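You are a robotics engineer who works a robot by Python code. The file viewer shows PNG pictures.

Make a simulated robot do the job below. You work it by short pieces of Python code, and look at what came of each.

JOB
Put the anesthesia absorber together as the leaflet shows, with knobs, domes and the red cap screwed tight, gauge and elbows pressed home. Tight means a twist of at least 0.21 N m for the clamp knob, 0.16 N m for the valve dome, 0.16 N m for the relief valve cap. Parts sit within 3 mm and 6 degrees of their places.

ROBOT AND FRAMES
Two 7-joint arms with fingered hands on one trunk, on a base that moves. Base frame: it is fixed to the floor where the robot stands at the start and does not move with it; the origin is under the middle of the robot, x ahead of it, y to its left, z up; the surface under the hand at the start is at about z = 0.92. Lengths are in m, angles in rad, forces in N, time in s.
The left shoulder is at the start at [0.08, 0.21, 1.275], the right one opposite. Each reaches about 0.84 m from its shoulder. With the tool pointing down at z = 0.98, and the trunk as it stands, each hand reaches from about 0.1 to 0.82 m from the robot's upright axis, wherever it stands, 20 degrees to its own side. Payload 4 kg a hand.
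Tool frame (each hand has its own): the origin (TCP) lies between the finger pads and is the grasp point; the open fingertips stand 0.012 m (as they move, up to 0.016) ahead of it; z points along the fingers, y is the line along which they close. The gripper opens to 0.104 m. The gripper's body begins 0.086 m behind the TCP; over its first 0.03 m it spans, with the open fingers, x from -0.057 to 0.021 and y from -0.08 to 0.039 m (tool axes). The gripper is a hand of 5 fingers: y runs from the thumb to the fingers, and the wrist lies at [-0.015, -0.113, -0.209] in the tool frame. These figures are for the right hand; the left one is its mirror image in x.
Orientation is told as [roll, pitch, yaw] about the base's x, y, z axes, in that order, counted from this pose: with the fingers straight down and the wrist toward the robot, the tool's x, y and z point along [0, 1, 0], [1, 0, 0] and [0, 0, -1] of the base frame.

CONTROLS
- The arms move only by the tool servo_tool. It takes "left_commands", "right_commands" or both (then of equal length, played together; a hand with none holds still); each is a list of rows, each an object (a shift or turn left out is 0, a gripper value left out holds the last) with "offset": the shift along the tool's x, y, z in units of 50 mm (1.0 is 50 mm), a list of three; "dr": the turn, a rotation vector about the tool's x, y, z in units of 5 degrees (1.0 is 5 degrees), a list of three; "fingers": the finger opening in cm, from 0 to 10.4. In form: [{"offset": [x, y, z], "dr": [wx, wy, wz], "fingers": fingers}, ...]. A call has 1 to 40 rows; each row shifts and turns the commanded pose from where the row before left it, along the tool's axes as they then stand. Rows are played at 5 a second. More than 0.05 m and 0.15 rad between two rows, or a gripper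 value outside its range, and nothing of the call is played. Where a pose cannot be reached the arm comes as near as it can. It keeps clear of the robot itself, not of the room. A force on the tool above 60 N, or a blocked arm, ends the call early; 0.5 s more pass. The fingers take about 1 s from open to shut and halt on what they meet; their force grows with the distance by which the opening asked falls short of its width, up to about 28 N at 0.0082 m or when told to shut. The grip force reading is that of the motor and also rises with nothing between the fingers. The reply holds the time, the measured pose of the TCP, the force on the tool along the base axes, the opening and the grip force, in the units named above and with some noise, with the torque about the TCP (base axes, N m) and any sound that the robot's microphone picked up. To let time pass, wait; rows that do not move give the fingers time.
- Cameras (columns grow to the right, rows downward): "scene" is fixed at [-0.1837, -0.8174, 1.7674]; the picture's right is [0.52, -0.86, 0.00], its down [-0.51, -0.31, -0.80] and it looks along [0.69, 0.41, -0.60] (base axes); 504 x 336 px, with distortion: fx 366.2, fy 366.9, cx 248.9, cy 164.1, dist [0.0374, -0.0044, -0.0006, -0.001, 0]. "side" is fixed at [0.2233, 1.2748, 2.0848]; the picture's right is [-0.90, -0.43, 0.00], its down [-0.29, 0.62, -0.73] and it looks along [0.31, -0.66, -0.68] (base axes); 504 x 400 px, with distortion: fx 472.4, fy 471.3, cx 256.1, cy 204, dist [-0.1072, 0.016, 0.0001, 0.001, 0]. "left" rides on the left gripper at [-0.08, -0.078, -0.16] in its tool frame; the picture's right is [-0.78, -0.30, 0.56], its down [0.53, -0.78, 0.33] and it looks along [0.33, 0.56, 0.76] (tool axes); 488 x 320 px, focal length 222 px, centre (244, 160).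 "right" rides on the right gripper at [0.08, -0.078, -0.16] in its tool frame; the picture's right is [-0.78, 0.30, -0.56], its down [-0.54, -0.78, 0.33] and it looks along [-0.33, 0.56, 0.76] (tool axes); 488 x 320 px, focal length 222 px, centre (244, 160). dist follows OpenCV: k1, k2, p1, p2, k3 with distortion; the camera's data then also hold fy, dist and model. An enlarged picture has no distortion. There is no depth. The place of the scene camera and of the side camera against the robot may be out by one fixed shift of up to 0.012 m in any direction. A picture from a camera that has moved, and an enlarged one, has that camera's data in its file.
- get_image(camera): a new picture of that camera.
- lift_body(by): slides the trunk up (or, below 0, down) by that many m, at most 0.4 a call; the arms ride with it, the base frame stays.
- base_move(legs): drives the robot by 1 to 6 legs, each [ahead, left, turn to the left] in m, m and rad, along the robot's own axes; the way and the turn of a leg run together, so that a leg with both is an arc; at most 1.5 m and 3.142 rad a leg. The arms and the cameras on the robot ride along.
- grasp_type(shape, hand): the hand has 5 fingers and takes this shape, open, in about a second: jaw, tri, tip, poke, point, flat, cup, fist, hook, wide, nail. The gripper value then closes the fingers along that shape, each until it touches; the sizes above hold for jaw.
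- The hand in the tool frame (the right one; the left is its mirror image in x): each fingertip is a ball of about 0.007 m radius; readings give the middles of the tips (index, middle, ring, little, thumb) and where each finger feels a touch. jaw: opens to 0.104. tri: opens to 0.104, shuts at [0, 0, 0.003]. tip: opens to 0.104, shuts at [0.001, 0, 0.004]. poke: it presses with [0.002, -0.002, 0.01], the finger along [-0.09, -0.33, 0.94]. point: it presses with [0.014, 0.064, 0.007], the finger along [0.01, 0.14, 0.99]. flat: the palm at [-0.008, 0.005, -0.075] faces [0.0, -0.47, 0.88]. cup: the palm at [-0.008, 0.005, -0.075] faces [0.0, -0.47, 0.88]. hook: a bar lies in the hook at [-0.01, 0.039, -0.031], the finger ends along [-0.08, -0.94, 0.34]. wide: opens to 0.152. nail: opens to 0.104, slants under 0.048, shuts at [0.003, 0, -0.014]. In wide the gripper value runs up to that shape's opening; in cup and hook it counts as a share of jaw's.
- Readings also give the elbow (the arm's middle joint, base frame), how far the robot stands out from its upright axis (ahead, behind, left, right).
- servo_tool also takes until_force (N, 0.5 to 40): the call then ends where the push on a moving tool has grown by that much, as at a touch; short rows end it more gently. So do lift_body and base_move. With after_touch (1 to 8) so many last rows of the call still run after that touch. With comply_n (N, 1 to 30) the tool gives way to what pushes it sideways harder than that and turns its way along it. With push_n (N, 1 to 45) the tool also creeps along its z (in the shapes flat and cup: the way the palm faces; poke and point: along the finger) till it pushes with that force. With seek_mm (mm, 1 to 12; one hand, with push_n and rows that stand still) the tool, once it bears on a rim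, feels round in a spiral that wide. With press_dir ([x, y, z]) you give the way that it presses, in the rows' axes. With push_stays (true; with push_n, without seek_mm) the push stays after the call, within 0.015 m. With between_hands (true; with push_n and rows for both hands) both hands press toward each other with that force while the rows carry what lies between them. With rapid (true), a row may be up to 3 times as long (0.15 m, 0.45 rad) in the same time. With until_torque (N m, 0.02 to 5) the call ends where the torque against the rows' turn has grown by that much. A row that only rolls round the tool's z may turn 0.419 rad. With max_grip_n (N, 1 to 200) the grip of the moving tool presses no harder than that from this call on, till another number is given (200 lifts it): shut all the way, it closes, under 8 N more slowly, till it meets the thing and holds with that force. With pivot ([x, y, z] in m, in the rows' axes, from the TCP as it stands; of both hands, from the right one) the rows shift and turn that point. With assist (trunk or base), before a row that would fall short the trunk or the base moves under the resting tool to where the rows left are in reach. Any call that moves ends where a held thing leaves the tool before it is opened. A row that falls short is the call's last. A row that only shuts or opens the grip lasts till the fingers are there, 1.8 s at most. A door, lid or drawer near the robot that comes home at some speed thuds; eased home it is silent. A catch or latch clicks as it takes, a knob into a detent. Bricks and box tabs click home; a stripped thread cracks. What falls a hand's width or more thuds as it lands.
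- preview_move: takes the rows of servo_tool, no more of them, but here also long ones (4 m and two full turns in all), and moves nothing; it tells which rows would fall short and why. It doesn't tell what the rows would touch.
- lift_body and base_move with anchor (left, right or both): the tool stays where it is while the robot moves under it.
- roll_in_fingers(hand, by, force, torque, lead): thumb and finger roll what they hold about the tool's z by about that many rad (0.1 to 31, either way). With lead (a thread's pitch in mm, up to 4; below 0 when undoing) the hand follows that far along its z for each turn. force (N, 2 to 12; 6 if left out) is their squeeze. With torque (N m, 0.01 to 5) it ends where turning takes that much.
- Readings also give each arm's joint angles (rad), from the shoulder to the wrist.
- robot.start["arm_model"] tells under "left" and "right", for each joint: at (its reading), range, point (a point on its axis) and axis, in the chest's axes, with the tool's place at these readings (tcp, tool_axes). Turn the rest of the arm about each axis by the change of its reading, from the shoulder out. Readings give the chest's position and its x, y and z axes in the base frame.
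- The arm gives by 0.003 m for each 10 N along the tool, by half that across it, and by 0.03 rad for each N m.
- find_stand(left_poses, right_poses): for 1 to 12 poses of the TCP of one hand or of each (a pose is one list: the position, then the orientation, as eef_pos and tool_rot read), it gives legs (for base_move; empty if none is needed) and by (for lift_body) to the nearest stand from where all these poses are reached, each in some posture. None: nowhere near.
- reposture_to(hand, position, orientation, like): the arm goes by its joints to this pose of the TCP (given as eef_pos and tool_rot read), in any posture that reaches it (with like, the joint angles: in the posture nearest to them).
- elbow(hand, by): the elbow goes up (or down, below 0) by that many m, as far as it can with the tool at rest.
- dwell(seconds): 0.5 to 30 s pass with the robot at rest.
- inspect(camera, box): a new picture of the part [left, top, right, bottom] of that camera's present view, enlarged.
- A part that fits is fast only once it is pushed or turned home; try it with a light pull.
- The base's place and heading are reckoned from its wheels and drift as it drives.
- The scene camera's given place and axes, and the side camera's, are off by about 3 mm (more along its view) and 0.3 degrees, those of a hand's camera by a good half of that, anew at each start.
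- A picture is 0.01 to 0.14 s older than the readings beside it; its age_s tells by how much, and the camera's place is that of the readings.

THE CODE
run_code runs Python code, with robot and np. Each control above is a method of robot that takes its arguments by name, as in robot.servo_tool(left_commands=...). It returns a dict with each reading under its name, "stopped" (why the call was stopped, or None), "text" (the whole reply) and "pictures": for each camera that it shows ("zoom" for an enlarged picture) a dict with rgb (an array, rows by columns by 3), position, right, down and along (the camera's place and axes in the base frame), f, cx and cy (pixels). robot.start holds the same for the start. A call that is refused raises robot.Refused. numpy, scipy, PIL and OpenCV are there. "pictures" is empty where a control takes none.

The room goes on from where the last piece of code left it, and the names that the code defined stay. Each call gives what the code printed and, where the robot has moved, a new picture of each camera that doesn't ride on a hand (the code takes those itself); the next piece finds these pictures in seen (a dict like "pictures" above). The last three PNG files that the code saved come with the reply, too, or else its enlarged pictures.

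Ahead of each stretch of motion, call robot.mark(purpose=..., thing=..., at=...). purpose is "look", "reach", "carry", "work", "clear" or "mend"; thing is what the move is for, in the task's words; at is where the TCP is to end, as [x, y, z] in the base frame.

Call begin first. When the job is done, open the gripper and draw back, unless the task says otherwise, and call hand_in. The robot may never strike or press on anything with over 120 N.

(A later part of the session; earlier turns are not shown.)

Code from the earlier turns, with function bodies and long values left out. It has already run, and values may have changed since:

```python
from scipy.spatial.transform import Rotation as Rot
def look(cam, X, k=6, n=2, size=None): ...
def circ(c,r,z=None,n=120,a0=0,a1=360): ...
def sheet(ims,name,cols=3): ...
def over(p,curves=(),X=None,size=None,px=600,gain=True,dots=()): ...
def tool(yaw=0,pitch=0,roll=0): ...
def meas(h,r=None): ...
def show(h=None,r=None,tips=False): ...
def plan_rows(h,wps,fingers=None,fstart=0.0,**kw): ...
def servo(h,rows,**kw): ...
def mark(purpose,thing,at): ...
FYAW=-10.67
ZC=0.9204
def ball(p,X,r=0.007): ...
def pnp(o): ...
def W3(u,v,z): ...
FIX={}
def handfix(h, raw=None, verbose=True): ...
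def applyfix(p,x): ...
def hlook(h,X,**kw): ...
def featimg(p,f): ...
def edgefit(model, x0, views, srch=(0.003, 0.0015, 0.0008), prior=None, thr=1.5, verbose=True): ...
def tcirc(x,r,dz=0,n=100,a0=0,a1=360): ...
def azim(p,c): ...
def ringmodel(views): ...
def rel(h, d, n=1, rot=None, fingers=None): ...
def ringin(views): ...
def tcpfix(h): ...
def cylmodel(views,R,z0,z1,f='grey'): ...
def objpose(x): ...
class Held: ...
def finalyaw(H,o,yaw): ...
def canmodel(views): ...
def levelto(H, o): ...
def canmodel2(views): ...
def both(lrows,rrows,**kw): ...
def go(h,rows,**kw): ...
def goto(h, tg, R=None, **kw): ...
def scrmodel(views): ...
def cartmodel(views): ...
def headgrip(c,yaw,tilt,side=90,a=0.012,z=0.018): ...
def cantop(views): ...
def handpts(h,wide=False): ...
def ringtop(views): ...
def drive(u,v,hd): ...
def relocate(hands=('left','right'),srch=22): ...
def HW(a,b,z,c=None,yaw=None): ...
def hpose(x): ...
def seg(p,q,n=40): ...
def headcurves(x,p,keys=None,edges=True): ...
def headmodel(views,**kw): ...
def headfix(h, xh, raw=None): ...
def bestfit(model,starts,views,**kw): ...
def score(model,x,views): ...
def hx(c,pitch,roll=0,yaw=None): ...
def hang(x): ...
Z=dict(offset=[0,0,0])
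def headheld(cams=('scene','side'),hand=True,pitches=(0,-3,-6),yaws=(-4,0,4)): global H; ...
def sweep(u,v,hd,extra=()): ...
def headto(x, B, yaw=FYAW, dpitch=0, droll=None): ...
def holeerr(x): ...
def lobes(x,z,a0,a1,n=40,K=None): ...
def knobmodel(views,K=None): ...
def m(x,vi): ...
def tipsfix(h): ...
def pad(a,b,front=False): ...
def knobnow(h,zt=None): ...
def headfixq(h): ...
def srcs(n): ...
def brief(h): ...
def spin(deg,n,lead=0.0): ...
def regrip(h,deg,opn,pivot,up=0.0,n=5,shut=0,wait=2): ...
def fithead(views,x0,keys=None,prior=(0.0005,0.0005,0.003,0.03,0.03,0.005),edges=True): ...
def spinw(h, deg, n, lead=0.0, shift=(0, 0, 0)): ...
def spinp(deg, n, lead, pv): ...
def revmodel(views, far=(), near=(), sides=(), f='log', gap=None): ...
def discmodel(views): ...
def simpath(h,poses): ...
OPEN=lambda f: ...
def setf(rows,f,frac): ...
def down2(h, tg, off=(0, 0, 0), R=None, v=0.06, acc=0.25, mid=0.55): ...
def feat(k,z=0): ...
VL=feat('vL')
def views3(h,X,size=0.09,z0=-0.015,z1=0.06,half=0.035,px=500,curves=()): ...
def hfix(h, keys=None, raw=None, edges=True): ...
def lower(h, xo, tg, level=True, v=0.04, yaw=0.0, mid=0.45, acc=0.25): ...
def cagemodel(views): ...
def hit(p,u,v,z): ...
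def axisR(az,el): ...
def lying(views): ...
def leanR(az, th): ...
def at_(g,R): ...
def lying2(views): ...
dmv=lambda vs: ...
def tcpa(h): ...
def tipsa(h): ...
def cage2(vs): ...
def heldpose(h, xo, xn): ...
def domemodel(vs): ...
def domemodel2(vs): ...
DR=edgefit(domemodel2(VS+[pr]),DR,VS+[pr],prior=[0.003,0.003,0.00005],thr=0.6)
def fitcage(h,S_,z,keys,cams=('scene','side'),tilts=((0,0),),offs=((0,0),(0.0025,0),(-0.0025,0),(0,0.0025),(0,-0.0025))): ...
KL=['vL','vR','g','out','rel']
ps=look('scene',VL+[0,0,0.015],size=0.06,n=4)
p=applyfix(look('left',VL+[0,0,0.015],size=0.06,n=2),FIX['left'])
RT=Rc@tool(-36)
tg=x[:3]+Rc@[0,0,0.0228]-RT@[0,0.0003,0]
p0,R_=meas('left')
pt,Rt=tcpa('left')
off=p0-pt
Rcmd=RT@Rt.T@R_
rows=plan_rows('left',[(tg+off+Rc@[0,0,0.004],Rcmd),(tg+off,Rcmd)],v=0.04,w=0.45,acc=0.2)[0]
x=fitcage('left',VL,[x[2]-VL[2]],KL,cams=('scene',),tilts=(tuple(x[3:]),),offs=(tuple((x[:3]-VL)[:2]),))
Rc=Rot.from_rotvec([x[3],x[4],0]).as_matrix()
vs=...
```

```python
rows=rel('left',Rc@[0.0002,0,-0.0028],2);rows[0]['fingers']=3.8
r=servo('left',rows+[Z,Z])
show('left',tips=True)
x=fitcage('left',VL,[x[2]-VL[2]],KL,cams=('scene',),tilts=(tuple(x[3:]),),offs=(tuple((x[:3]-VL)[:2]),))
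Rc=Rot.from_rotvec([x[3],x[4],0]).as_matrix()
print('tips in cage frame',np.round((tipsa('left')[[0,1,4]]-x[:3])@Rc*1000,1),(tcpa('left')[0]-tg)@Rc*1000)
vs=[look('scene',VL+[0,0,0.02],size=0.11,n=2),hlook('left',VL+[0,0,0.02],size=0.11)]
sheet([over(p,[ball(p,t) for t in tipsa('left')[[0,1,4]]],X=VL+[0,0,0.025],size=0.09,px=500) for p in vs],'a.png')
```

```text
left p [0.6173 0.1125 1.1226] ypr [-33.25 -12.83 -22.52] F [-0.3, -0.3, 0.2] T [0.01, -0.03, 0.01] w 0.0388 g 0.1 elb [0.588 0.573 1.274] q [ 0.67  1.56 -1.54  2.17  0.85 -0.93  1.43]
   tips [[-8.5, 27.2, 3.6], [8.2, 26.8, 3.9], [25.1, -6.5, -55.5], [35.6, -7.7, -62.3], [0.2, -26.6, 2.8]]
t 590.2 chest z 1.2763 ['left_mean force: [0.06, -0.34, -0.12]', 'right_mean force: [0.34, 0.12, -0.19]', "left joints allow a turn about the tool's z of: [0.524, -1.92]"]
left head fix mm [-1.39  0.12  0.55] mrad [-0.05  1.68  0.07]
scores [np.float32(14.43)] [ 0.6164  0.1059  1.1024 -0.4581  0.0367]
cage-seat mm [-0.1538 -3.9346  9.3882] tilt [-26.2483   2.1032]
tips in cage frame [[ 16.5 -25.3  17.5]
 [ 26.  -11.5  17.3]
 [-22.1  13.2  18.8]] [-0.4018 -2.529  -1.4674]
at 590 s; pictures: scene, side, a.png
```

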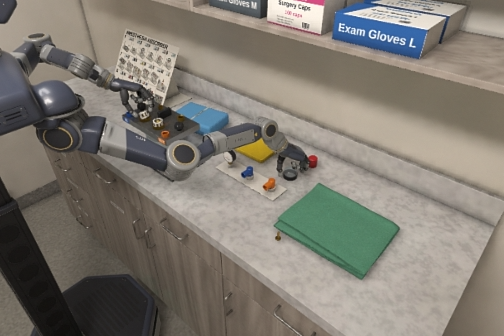

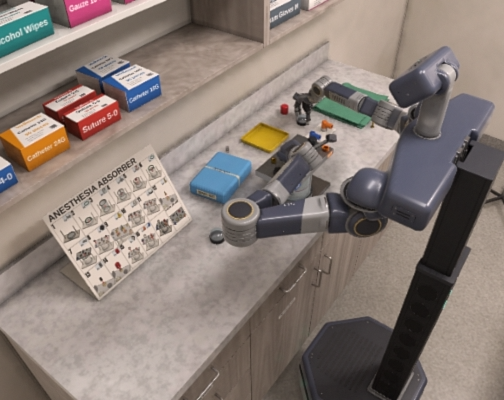

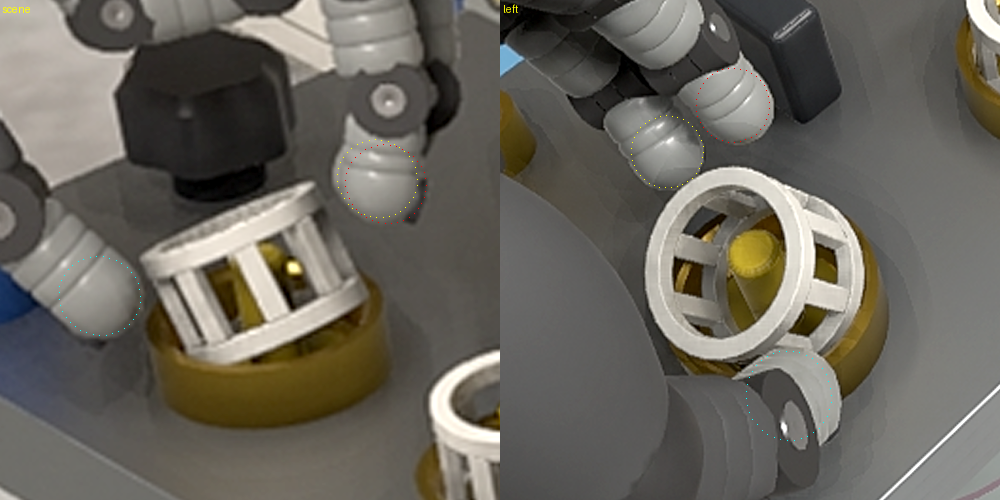

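```python
r=servo('left',rel('left',Rc@[0.0003,0.002,0.0015],1)+[Z,Z,Z])
hfix('left',KL);e=(tcpa('left')[0]-tg)@Rc*1000;print(e)
print('tips in cage frame',np.round((tipsa('left')[[0,1,4]]-x[:3])@Rc*1000,1))
if abs(e[2])<1.2 and np.hypot(e[0],e[1])<1.6:
    r=servo('left',[OPEN(2.6),Z,Z],max_grip_n=3.5)
show('left',tips=True)
x=fitcage('left',VL,[x[2]-VL[2]],KL,cams=('scene',),tilts=(tuple(x[3:]),tuple(x[3:]*0.8)),offs=(tuple((x[:3]-VL)[:2]),))
Rc=Rot.from_rotvec([x[3],x[4],0]).as_matrix()
print('tips in cage frame',np.round((tipsa('left')[[0,1,4]]-x[:3])@Rc*1000,1))
```

```text
left head fix mm [-0.91 -1.49  1.58] mrad [0.88 1.31 1.19]
[-0.4502 -1.2702  0.4007]
tips in cage frame [[ 14.6 -24.2  18.8]
 [ 24.8  -9.   19.5]
 [-22.1  14.4  20.7]]
left p [0.6167 0.1158 1.1227] ypr [-33.25 -12.83 -22.52] F [-1.0, -0.4, -0.2] T [0.01, 0.0, 0.0] w 0.0296 g 3.0 elb [0.587 0.574 1.273] q [ 0.68  1.56 -1.54  2.17  0.86 -0.93  1.43]
   tips [[-9.3, 20.0, 3.2], [8.2, 21.2, 4.2], [24.8, -6.2, -60.3], [35.3, -7.0, -66.0], [1.0, -22.5, 3.5]]
t 592.5 chest z 1.2763 ['left_mean force: [0.09, 0.05, 0.05]', 'left_touch: [[-0.0066, 0.0141, 0.0042], [0.006, 0.0147, 0.0053], -, -, [-0.0003, -0.0171, 0.003]]', 'right_mean force: [0.42, 0.0, -0.28]', "left joints allow a turn about the tool's z of: [0.524, -1.92]"]
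left head fix mm [-0.76 -1.25  1.52] mrad [1.05 0.97 0.82]
scores [np.float32(13.72), np.float32(13.72)] [ 0.6165  0.1066  1.1024 -0.4656  0.0074]
cage-seat mm [-0.105  -3.183   9.3482] tilt [-26.6775   0.4219]
tips in cage frame [[ 11.  -21.   19.1]
 [ 22.1  -7.4  18. ]
 [-17.7  12.   20.3]]
at 594 s; pictures: scene, side, a.png
```

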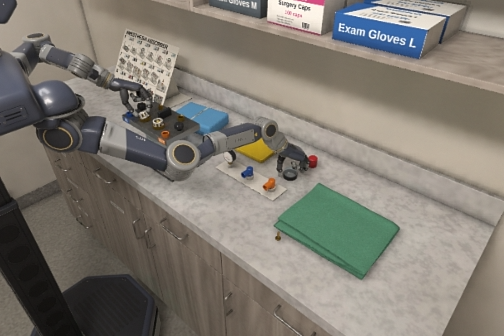

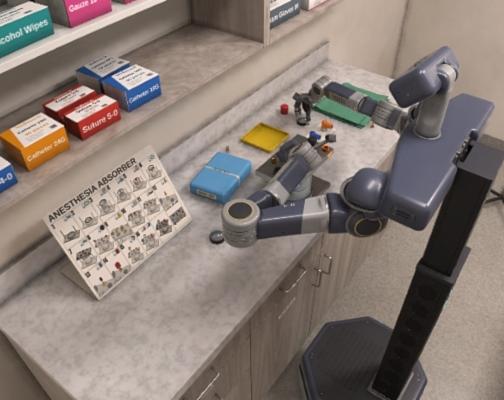

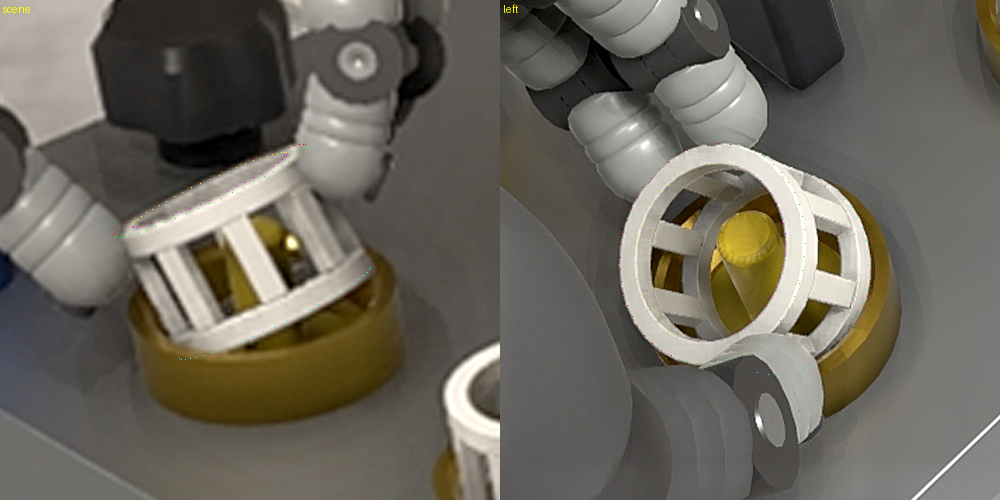

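```python
w=[heldpose('left',x,np.r_[VL+[0,-0.0018,0.014],x[3:]*0.75]),heldpose('left',x,np.r_[VL+[0,0,0.0175],0,0]),heldpose('left',x,np.r_[VL+[0,0,0.0148],0,0])]
rows=plan_rows('left',w,v=0.02,w=0.3,acc=0.08)[0];print(len(rows))
mark('carry','white cage',VL+[0,0,0.038])
r=go('left',rows+[Z,Z,Z])
show('left',tips=True)
x=fitcage('left',VL,[0.0148],KL,cams=('scene',))
Rc=Rot.from_rotvec([x[3],x[4],0]).as_matrix()
print('tips in cage frame',np.round((tipsa('left')[[0,1,4]]-x[:3])@Rc*1000,1))
```

```text
10
left p [0.6179 0.1062 1.1304] ypr [-35.37   2.01  -0.29] F [-0.1, -0.4, -0.1] T [-0.01, -0.03, 0.0] w 0.0297 g 3.2 elb [0.617 0.473 1.361] q [ 0.32  1.87 -1.51  1.91  1.29 -1.3   1.26]
   tips [[-9.3, 20.0, 3.2], [8.2, 21.2, 4.2], [24.8, -6.2, -60.3], [35.3, -7.0, -66.0], [1.0, -22.5, 3.5]]
t 596.8 chest z 1.2743 ['left_mean force: [0.04, 0.21, -0.33]', 'left_touch: [[-0.0058, 0.0151, 0.0042], [0.006, 0.0161, 0.004], -, -, [-0.0004, -0.0171, 0.0029]]', 'right_mean force: [0.29, -0.14, 0.12]', "left joints allow a turn about the tool's z of: [2.967, -1.571]"]
left head fix mm [-1.33  0.6   0.41] mrad [-0.99 -1.74 -1.83]
scores [np.float32(13.79), np.float32(13.79), np.float32(12.23), np.float32(8.56), np.float32(8.47)] [ 0.617   0.1088  1.1066 -0.0035  0.0054]
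cage-seat mm [ 0.4602 -1.0562 13.5337] tilt [-0.1982  0.3118]
tips in cage frame [[ 11.5 -21.   20.6]
 [ 22.6  -7.4  19.5]
 [-17.1  12.1  21.6]]
at 597 s; pictures: scene, side, a.png
```

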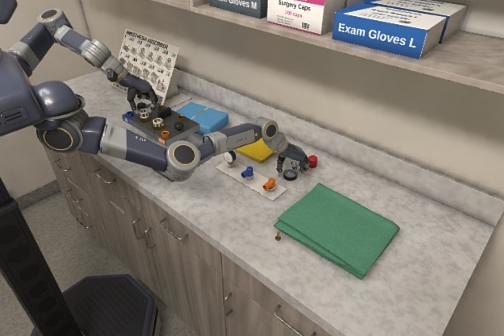

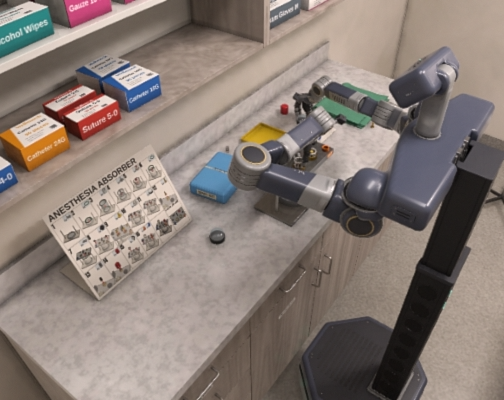

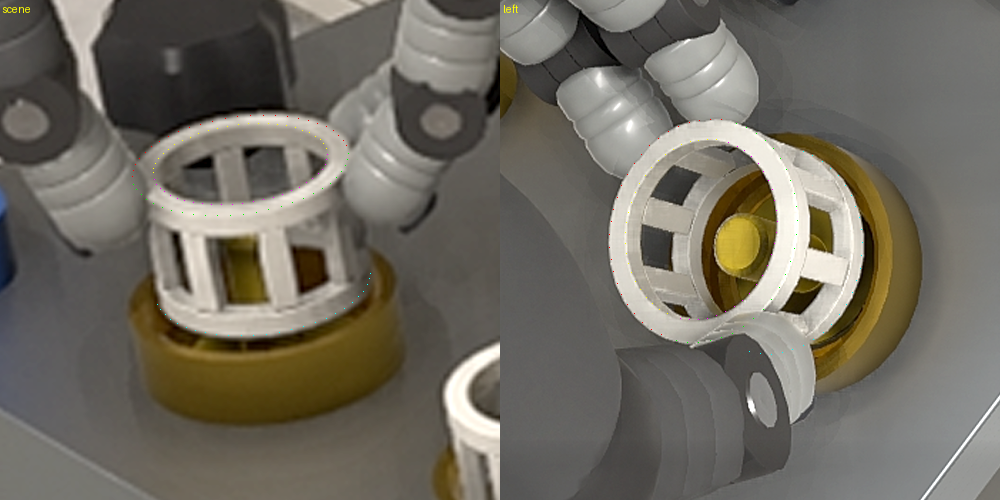

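```python
r=servo('left',rel('left',[-0.0004,0.0013,-0.0004],1)+[Z])
x=fitcage('left',VL,[0.013],KL,cams=('scene',),offs=((0,0),(0.001,0.001),(-0.001,-0.001)))
```

```text
left head fix mm [-1.62  1.04 -0.08] mrad [-1.11 -1.1  -1.7 ]
scores [np.float32(13.94), np.float32(13.94), np.float32(13.93)] [ 0.6168  0.11    1.1059 -0.0098  0.003 ]
cage-seat mm [ 0.2193  0.2041 12.8539] tilt [-0.5604  0.1696]
at 597 s; pictures: scene, side, a.png
```

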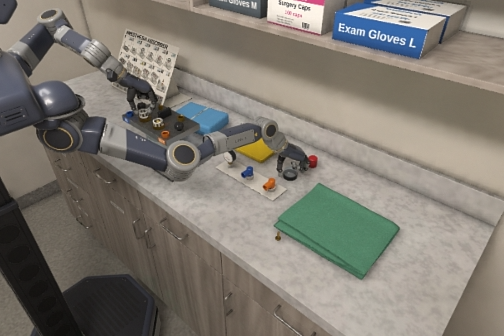

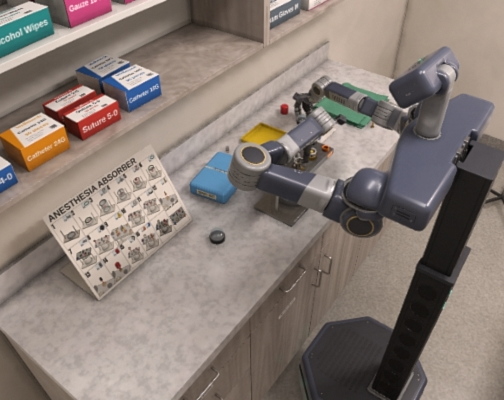

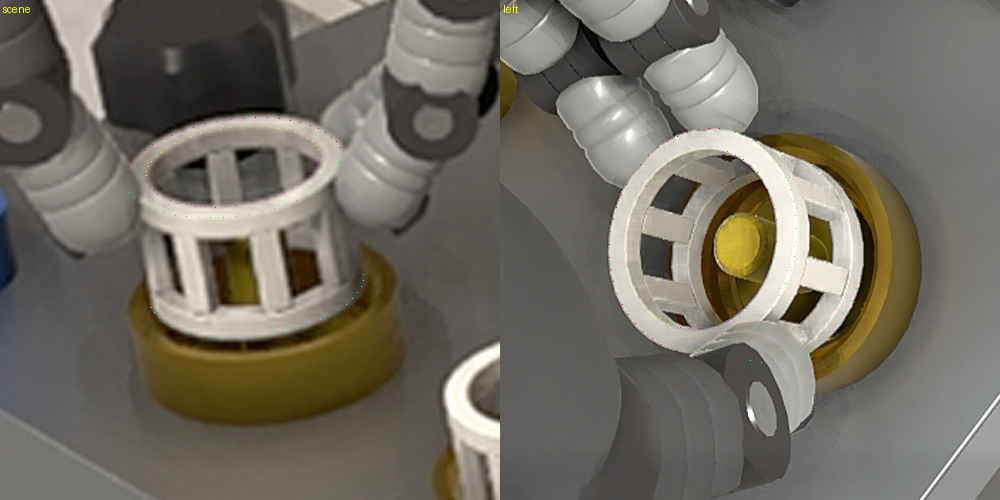

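```python
r=servo('left',rel('left',[0,0,-0.003],3))
x=fitcage('left',VL,[0.010],KL,cams=('scene',),offs=((0,0),(0.001,0.001),(-0.001,-0.001)))
if np.hypot(x[3],x[4])<0.045 and x[2]-VL[2]<0.011:
    e=x[:3]-VL
    r=servo('left',rel('left',[-e[0]*0.5,-e[1]*0.5,0.0036-e[2]],5),until_force=2.5)
    show('left',tips=True)
    x=fitcage('left',VL,[0.004,0.006],KL,cams=('scene',),offs=((0,0),(0.001,0.001),(-0.001,-0.001)))
```

```text
left head fix mm [-0.37  1.02 -0.2 ] mrad [ 0.61 -2.32 -2.45]
scores [np.float32(14.16), np.float32(14.16), np.float32(14.16)] [ 0.6167  0.1107  1.1038 -0.0052  0.0024]
cage-seat mm [ 0.1414  0.9172 10.7823] tilt [-0.298   0.1358]
left p [0.6179 0.109  1.1178] ypr [-35.37   2.01  -0.23] F [-0.4, 0.0, -0.3] T [-0.02, -0.03, 0.0] w 0.0294 g 3.3 elb [0.618 0.476 1.355] q [ 0.32  1.85 -1.53  1.92  1.26 -1.29  1.27]
   tips [[-9.3, 20.0, 3.2], [8.2, 21.2, 4.2], [24.8, -6.2, -60.3], [35.3, -7.0, -66.0], [1.0, -22.5, 3.5]]
t 599.6 chest z 1.2743 ['left_touch: [[-0.0053, 0.0137, 0.0046], [0.0059, 0.0162, 0.0041], -, -, [0.0005, -0.017, 0.0029]]', "left joints allow a turn about the tool's z of: [3.142, -1.745]"]
left head fix mm [-2.26  1.37 -0.9 ] mrad [-0.12 -0.44 -0.17]
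scores [np.float32(12.44), np.float32(12.44), np.float32(12.44), np.float32(12.43), np.float32(11.71), np.float32(11.71)] [ 0.6173  0.1107  1.0966  0.0105 -0.0127]
cage-seat mm [0.667  0.8448 3.6003] tilt [ 0.6028 -0.7261]
at 600 s; pictures: scene, side, a.png
```

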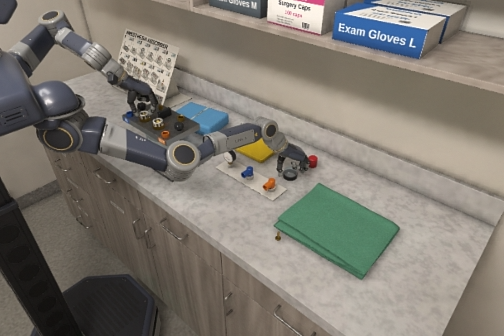

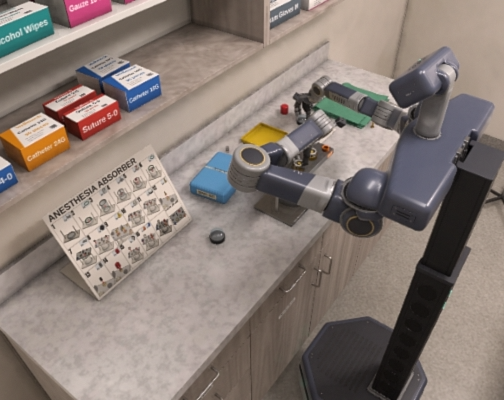

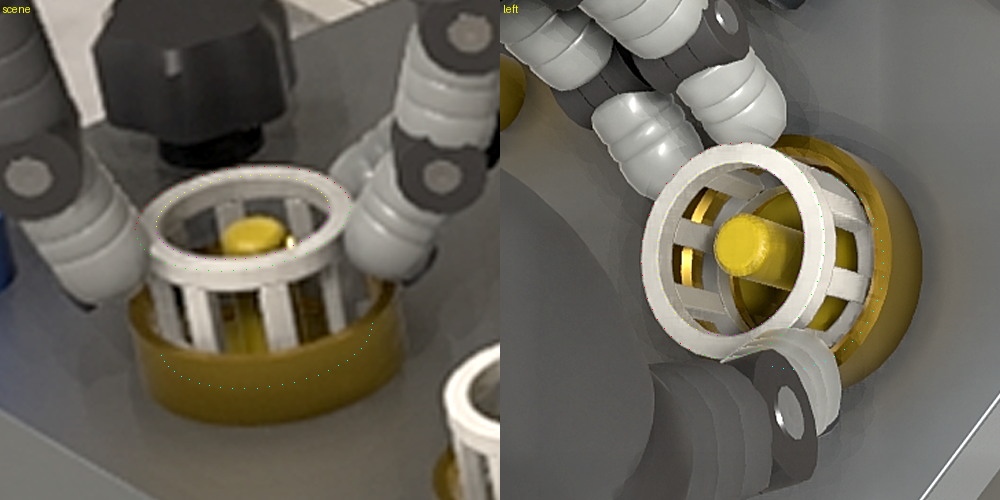

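```python
mark('clear','white cage',VL+[0,0,0.065])
r=both([OPEN(4.3),Z,Z],[OPEN(0),Z,Z],max_grip_n=5)
show(tips=True)
x=fitcage('left',VL,[0.004],KL,cams=('scene',),offs=((0,0),))
pr=hlook('right',DR+[0,0,0.02],size=0.11);VS=[look(cam,DR+[0,0,0.025],size=0.12,n=2) for cam in('scene','side')]
sheet([over(p,[ball(p,t) for t in tipsa('right')[[0,1,4]]]+[c for c,f,s in domemodel2([p])(DR,0)],X=DR+[0,0,0.025],size=0.11,px=550) for p in VS+[pr]],'b.png')
```

```text
left p [0.6179 0.1094 1.1177] ypr [-35.26   1.89  -0.23] F [-0.1, -0.4, 0.2] T [0.0, -0.01, 0.0] w 0.043 g 0.1 elb [0.618 0.476 1.355] q [ 0.32  1.85 -1.53  1.92  1.26 -1.29  1.27]
   tips [[-8.9, 28.0, 4.1], [7.3, 28.2, 4.2], [25.4, -7.1, -55.4], [36.1, -7.6, -61.7], [0.2, -29.3, 3.2]]
right p [ 0.7895 -0.4025  0.9456] ypr [-40.76   0.29  -0.46] F [0.5, -0.3, 0.5] T [-0.02, -0.04, -0.01] w 0.038 g 5.0 elb [ 0.411 -0.234  1.159] q [ 0.74  1.22 -1.1   0.59  0.75 -0.91  0.38]
   tips [[8.8, 24.0, 3.8], [-8.3, 24.0, 4.9], [-24.6, -6.3, -64.3], [-35.8, -6.7, -69.4], [-0.1, -29.6, 2.6]]
t 602.6 chest z 1.2743 ['left_mean force: [0.17, -0.13, 0.1]', 'right_mean force: [-0.04, -0.12, 0.11]', 'right_touch: [[0.0077, 0.0194, 0.0039], [-0.0047, 0.0218, 0.0096], -, -, [0.0016, -0.0254, 0.0024]]', "left joints allow a turn about the tool's z of: [3.142, -1.745]", "right joints allow a turn about the tool's z of: [0.698, -0.698]"]
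left head fix mm [-2.11  1.5  -0.89] mrad [-0.29  0.25 -0.56]
scores [np.float32(12.84)] [ 0.6171  0.1107  1.0967  0.0076 -0.0131]
cage-seat mm [0.4648 0.8662 3.713 ] tilt [ 0.4365 -0.7497]
at 603 s; pictures: scene, side, a.png, b.png
```

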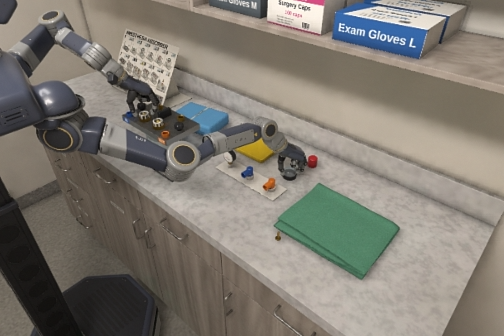

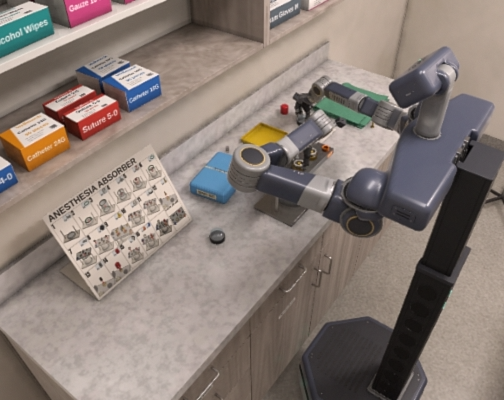

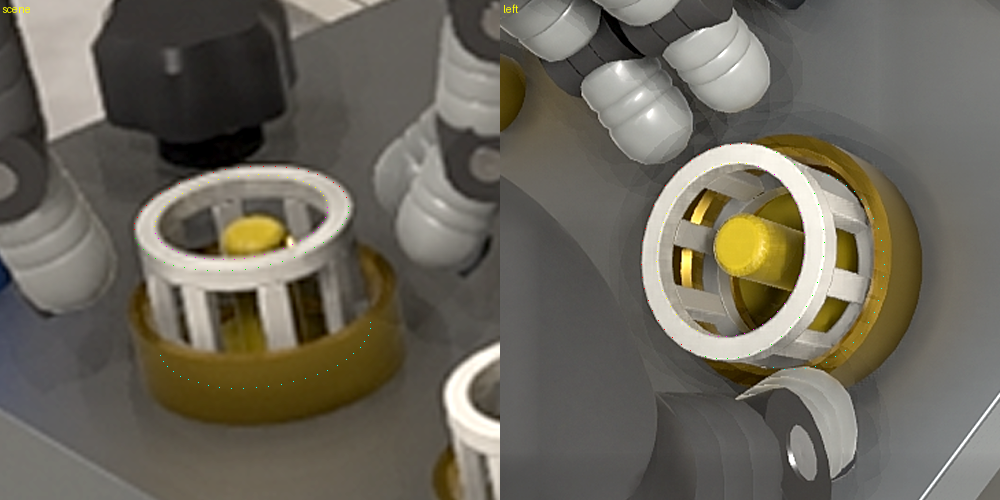

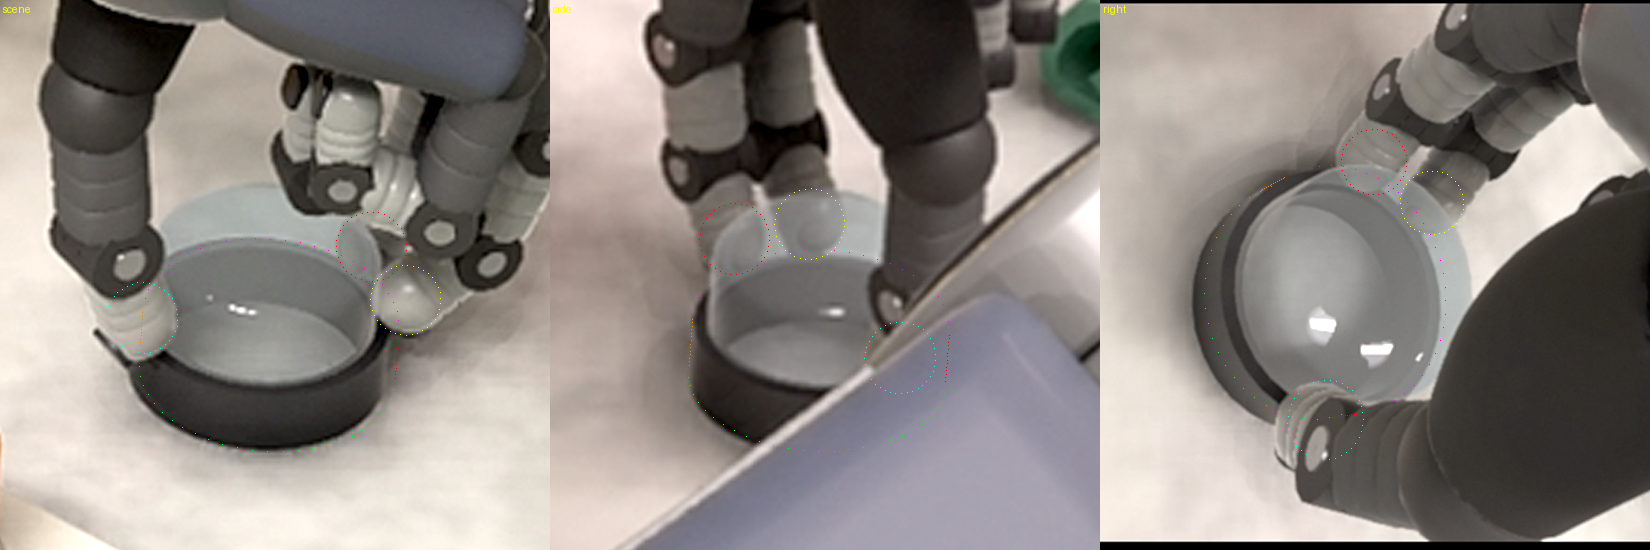

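```python
DL=np.array([0.795,0.366,ZC])
pl_,Rl_=meas('left');pr_,Rr_=meas('right')
RDL=tool(0);RS=tool(FYAW+120)
HD=np.array([0.0,-0.0025,0.0])
wl=[(pl_+[0,0,0.042],Rl_),(np.array([0.69,0.25,1.16]),tool(-25)),(np.array([0.785,0.355,1.06]),tool(-5)),(DL+[0,0,0.06],RDL)]
wr=[(pr_+[0,0,0.035],Rr_),(np.array([0.74,-0.27,1.12]),tool(0)),(np.array([0.645,-0.02,1.18]),tool(80)),(VL+[0,0,0.075]-RS@HD,RS),(VL+[0,0,0.0425]-RS@HD,RS)]
lr=setf(plan_rows('left',wl,v=0.2,w=0.6,acc=0.35)[0],6.8,0.4);rr=plan_rows('right',wr,v=0.2,w=0.65,acc=0.3)[0];print(len(lr),len(rr))
mark('carry','valve dome',wr[-1][0])
r=both(lr,rr+[Z,Z])
show(tips=True)
V,ims=views3('right',VL,size=0.11,z0=-0.02,z1=0.07,half=0.042)
sheet(ims,'a.png',cols=3)
```

```text
16 27
left p [0.7932 0.3667 0.9812] ypr [-0.14  0.17 -0.17] F [0.1, -0.7, -0.2] T [-0.02, 0.01, 0.0] w 0.0671 g 0.1 elb [0.529 0.638 1.217] q [ 0.98  1.38 -1.71  1.75  0.78 -1.14  1.14]
   tips [[-8.5, 41.1, 4.0], [7.7, 40.6, 4.1], [25.4, -7.1, -55.4], [36.1, -7.6, -61.7], [-0.8, -41.7, 3.2]]
right p [0.6167 0.1132 1.1335] ypr [109.3   -0.17  -0.06] F [-0.1, 0.1, -0.1] T [0.02, 0.03, 0.03] w 0.0378 g 5.0 elb [ 0.489 -0.18   1.194] q [ 0.44  1.35 -1.04  1.5   1.87 -1.74 -0.96]
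   tips [[8.1, 23.9, 4.0], [-8.3, 24.0, 4.9], [-24.2, -5.2, -63.6], [-36.7, -6.2, -68.8], [-0.4, -29.4, 3.5]]
t 609.3 chest z 1.2709 ['left_mean force: [0.17, -0.06, 0.04]', 'right_mean force: [0.01, 0.11, -0.11]', 'right_touch: [[0.0072, 0.019, 0.0051], [-0.0051, 0.0217, 0.0104], -, -, [0.0011, -0.025, 0.0022]]', "left joints allow a turn about the tool's z of: [3.316, -2.443]", "right joints allow a turn about the tool's z of: [3.316, -1.571]"]
at 609 s; pictures: scene, side, a.png
```

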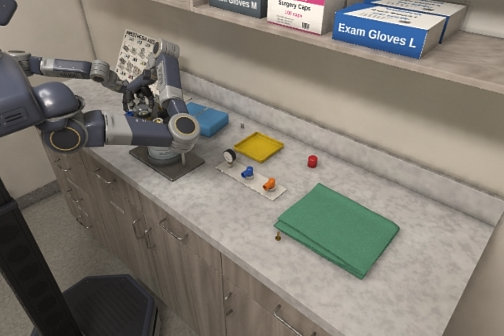

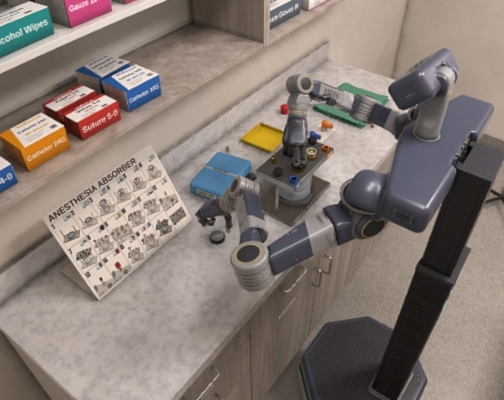

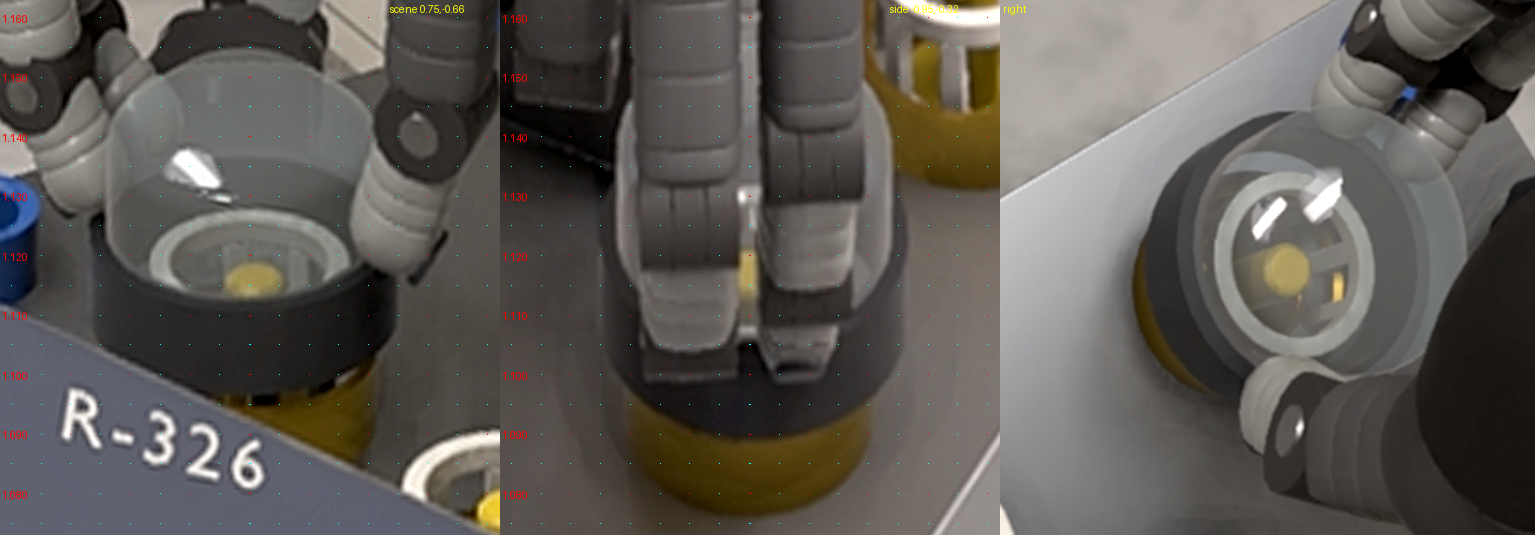

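```python
def dome3(vs): return revmodel(vs,far=[(0.0255,0.0145)],near=[(0.02575,0.0004),(0.02275,0.0147)],sides=[(0.02575,0.002,0.013),(0.02275,0.019,0.026)],f='log')
def fitdome(h,S_,z,keys,cams=('scene','side'),hand=True,tilts=((0,0),),offs=((0,0),(0.002,0),(-0.002,0),(0,0.002),(0,-0.002))):
    V=[look(cam,S_+[0,0,0.025],size=0.11,n=3) for cam in cams]
    vs=V+([hfix(h,keys)] if hand else []);cm=dome3(vs)
    x=bestfit(cm,[np.r_[S_+[i,j,k],t] for k in z for i,j in offs for t in tilts],vs,prior=[0.003,0.003,0.003,0.05,0.05],thr=0.7,srch=(0.002,0.0012,0.0008))
    print('dome-seat mm',(x[:3]-S_)*1000,'tilt',np.degrees(x[3:]))
    sheet([over(p,[c for c,f,s in cm(x,i)],X=S_+[0,0,0.022],size=0.09,px=550) for i,p in enumerate(vs)],'a.png');return x
x=fitdome('right',VL,[0.016],['vL','vR','g','in','out','rel'])
```

```text
right head fix mm [-2.86 -1.94 -0.3 ] mrad [ 2.41 -1.46 -3.45]
scores [np.float32(9.12), np.float32(9.11), np.float32(8.99), np.float32(7.56), np.float32(6.06)] [ 0.6155  0.1108  1.1104  0.0145 -0.0178]
dome-seat mm [-1.1226  0.9814 17.3736] tilt [ 0.831  -1.0202]
at 609 s; pictures: a.png
```

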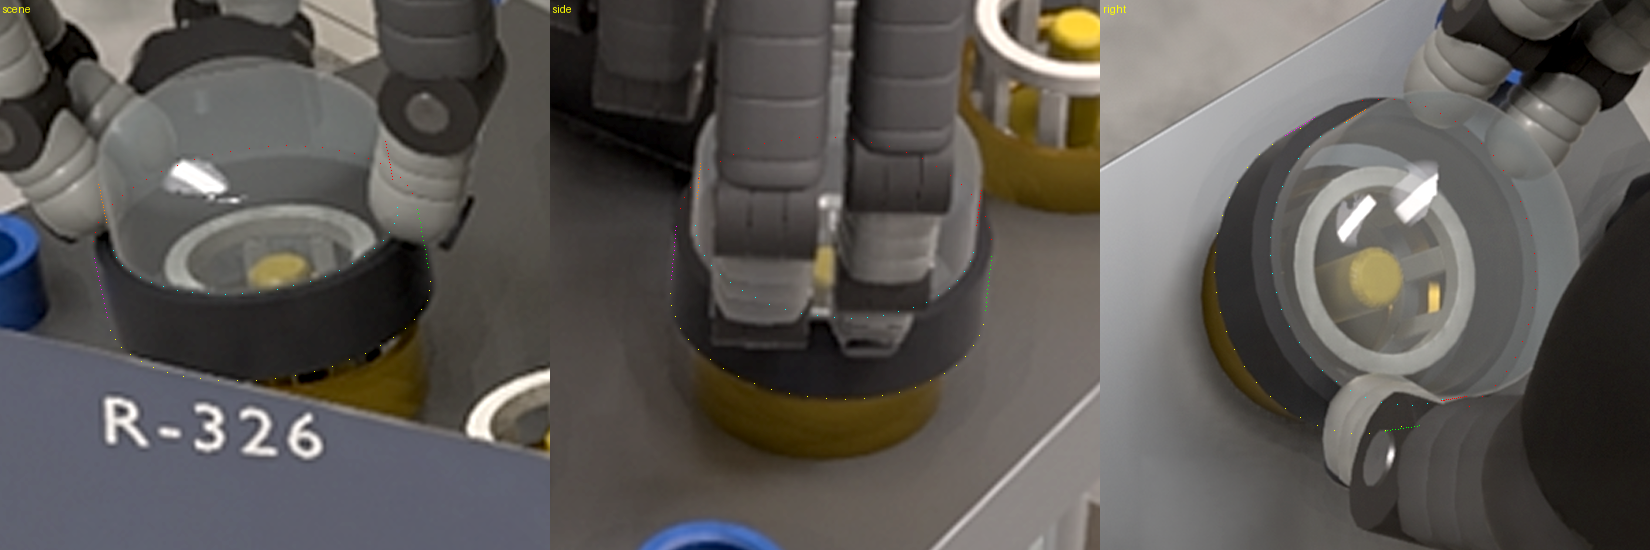

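```python
w=[heldpose('right',x,np.r_[VL+[0.0001,0.0002,0.0138],0,0])]
r=servo('right',plan_rows('right',w,v=0.015,w=0.2,acc=0.1)[0]+[Z,Z])
show('right')
KR=['vL','vR','g','in','out','rel']
x=fitdome('right',VL,[0.0138],KR)
```

```text
right p [0.6189 0.1134 1.1301] ypr [109.24   0.46   1.38] F [-0.2, -0.7, 0.3] T [0.02, 0.01, -0.01] w 0.0378 g 5.1 elb [ 0.488 -0.179  1.197] q [ 0.42  1.36 -1.05  1.47  1.87 -1.75 -0.96]
t 610.3 chest z 1.2708 ['left_mean force: [-0.25, 0.26, 0.16]', 'right_mean force: [-0.47, 0.41, -0.15]', 'right_touch: [[0.007, 0.019, 0.0049], [-0.0057, 0.022, 0.0095], -, -, [0.0007, -0.0247, 0.0029]]', "right joints allow a turn about the tool's z of: [3.491, -1.571]"]
right head fix mm [-5.96 -1.33 -1.23] mrad [  4.   -12.26  -2.16]
scores [np.float32(7.86), np.float32(7.86), np.float32(7.86), np.float32(7.69), np.float32(6.36)] [ 0.6154  0.1092  1.1065 -0.0325  0.0382]
dome-seat mm [-1.1647 -0.5949 13.4747] tilt [-1.8647  2.1875]
at 610 s; pictures: scene, side, a.png
```

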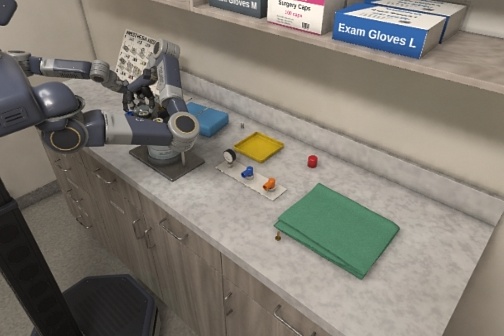

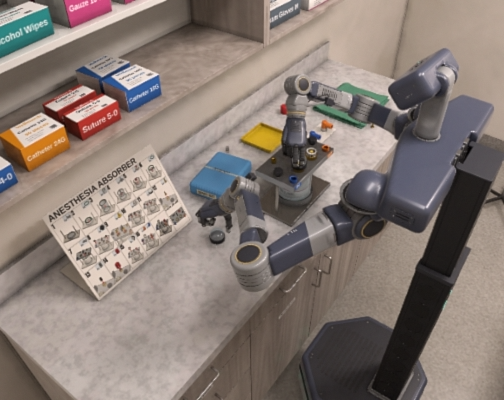

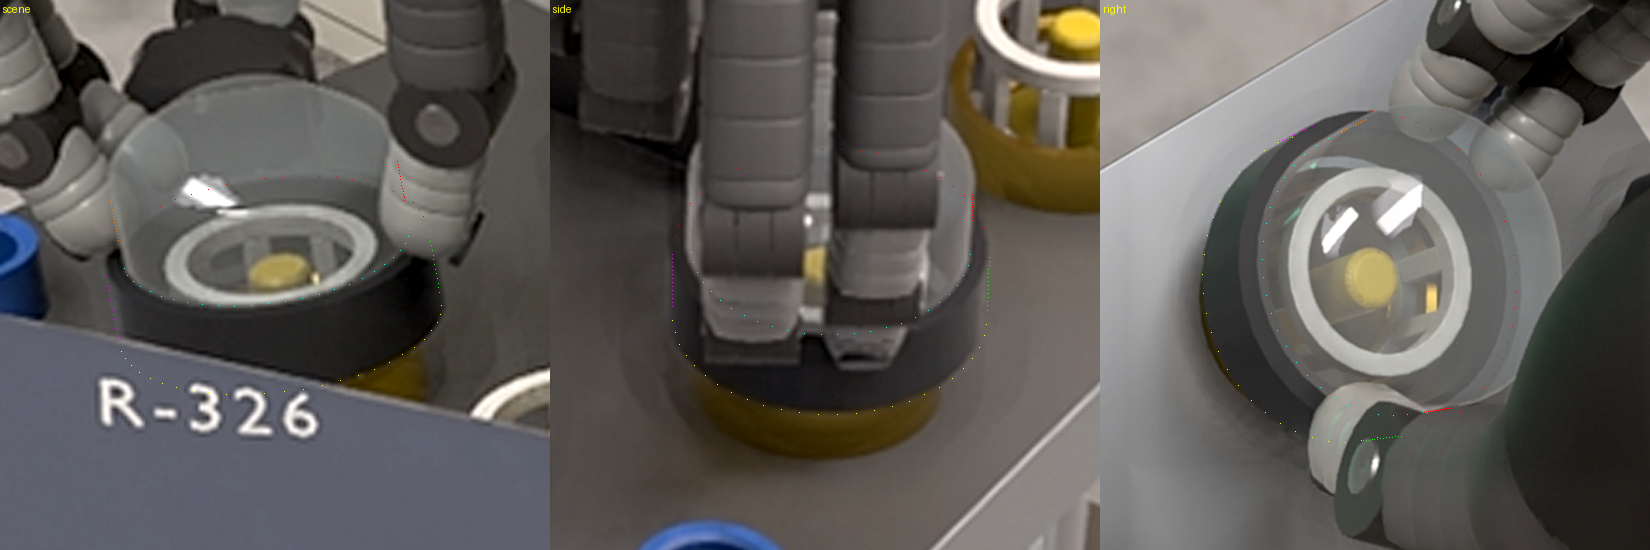

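```python
x=fitdome('right',VL,[0.0138],KR,hand=False)
V,ims=views3('right',VL,size=0.11,z0=-0.02,z1=0.06,half=0.035,px=700)
sheet(ims[:2],'b.png',cols=3)
```

```text
scores [np.float32(8.98), np.float32(8.95), np.float32(8.93), np.float32(8.74), np.float32(8.44)] [ 0.6166  0.1102  1.1068  0.0089 -0.009 ]
dome-seat mm [ 0.0329  0.3634 13.8044] tilt [ 0.5098 -0.5182]
at 610 s; pictures: a.png, b.png
```

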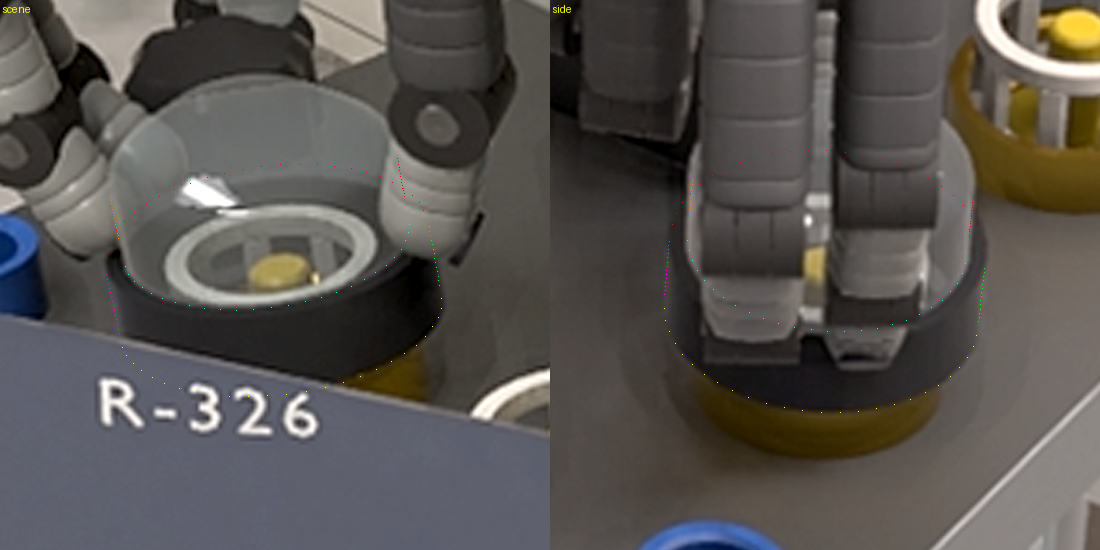

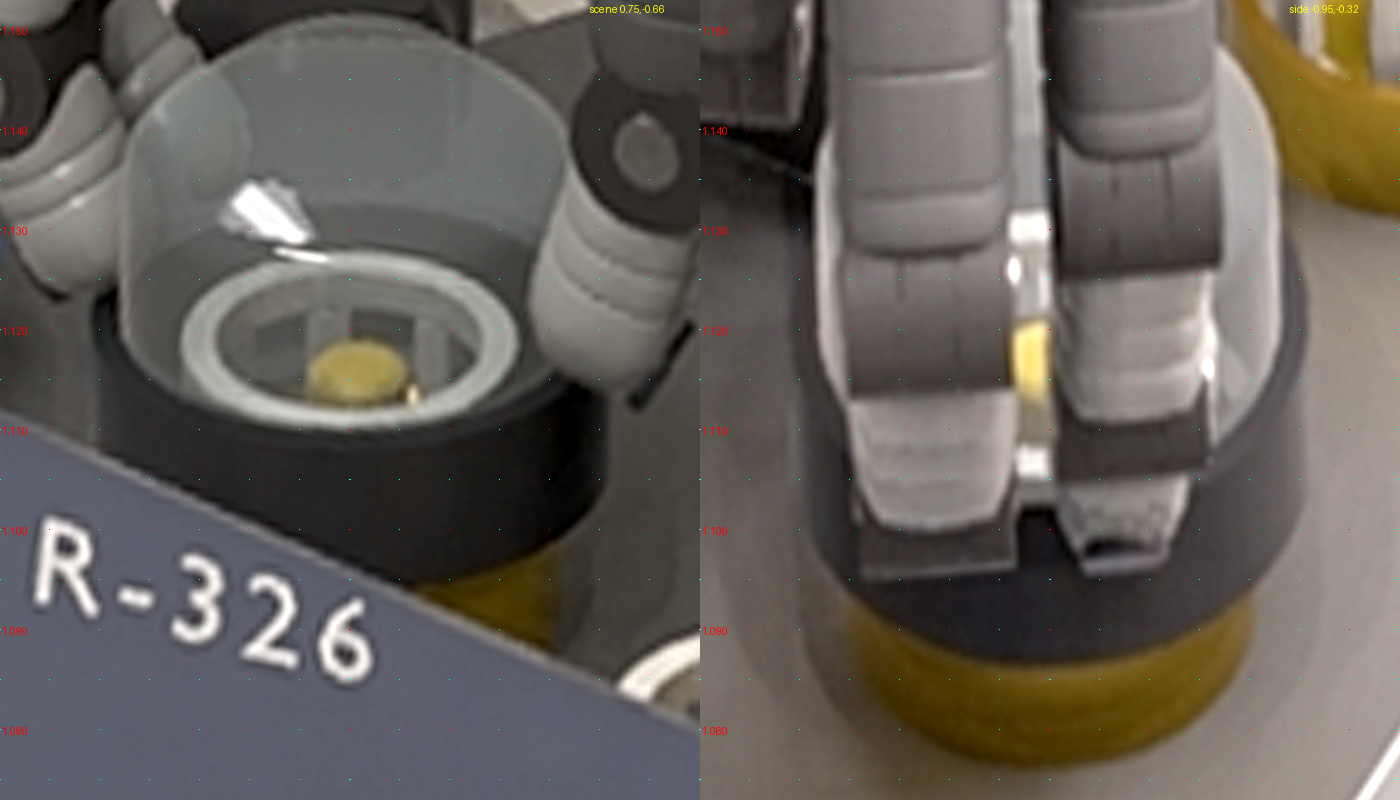

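```python
r=servo('right',rel('right',[0,0,-0.012],8),until_force=2.5)
show('right',tips=True)
x=fitdome('right',VL,[0.003,0.006,0.009,0.012],KR,hand=False,offs=((0,0),))
```

```text
STOPPED: stopped in row 8 (right hand): the force on the tool changed by as much as was asked; the commanded pose now lies on the row's line, as far along as the tool got
right p [0.6179 0.1136 1.1224] ypr [109.13   0.34   1.38] F [0.6, 1.0, -0.1] T [0.06, 0.01, -0.04] w 0.0379 g 5.1 elb [ 0.486 -0.18   1.192] q [ 0.43  1.34 -1.06  1.48  1.86 -1.74 -0.97]
   tips [[8.1, 23.9, 4.0], [-8.3, 24.0, 4.9], [-24.2, -5.2, -63.6], [-36.7, -6.2, -68.8], [-0.4, -31.2, 2.9]]
t 612.4 chest z 1.2708 ['right_touch: [[0.0071, 0.0189, 0.0045], [-0.0044, 0.0214, 0.0107], -, -, [0.0012, -0.0252, 0.0029]]', "right joints allow a turn about the tool's z of: [3.665, -1.745]", "stopped in row 8 (right hand): the force on the tool changed by as much as was asked; the commanded pose now lies on the row's line, as far along as the tool got"]
scores [np.float32(8.82), np.float32(8.16), np.float32(7.5), np.float32(7.15)] [ 0.617   0.1103  1.0987  0.0285 -0.0167]
dome-seat mm [0.4405 0.5012 5.6502] tilt [ 1.6312 -0.9563]
at 612 s; pictures: scene, side, a.png
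```

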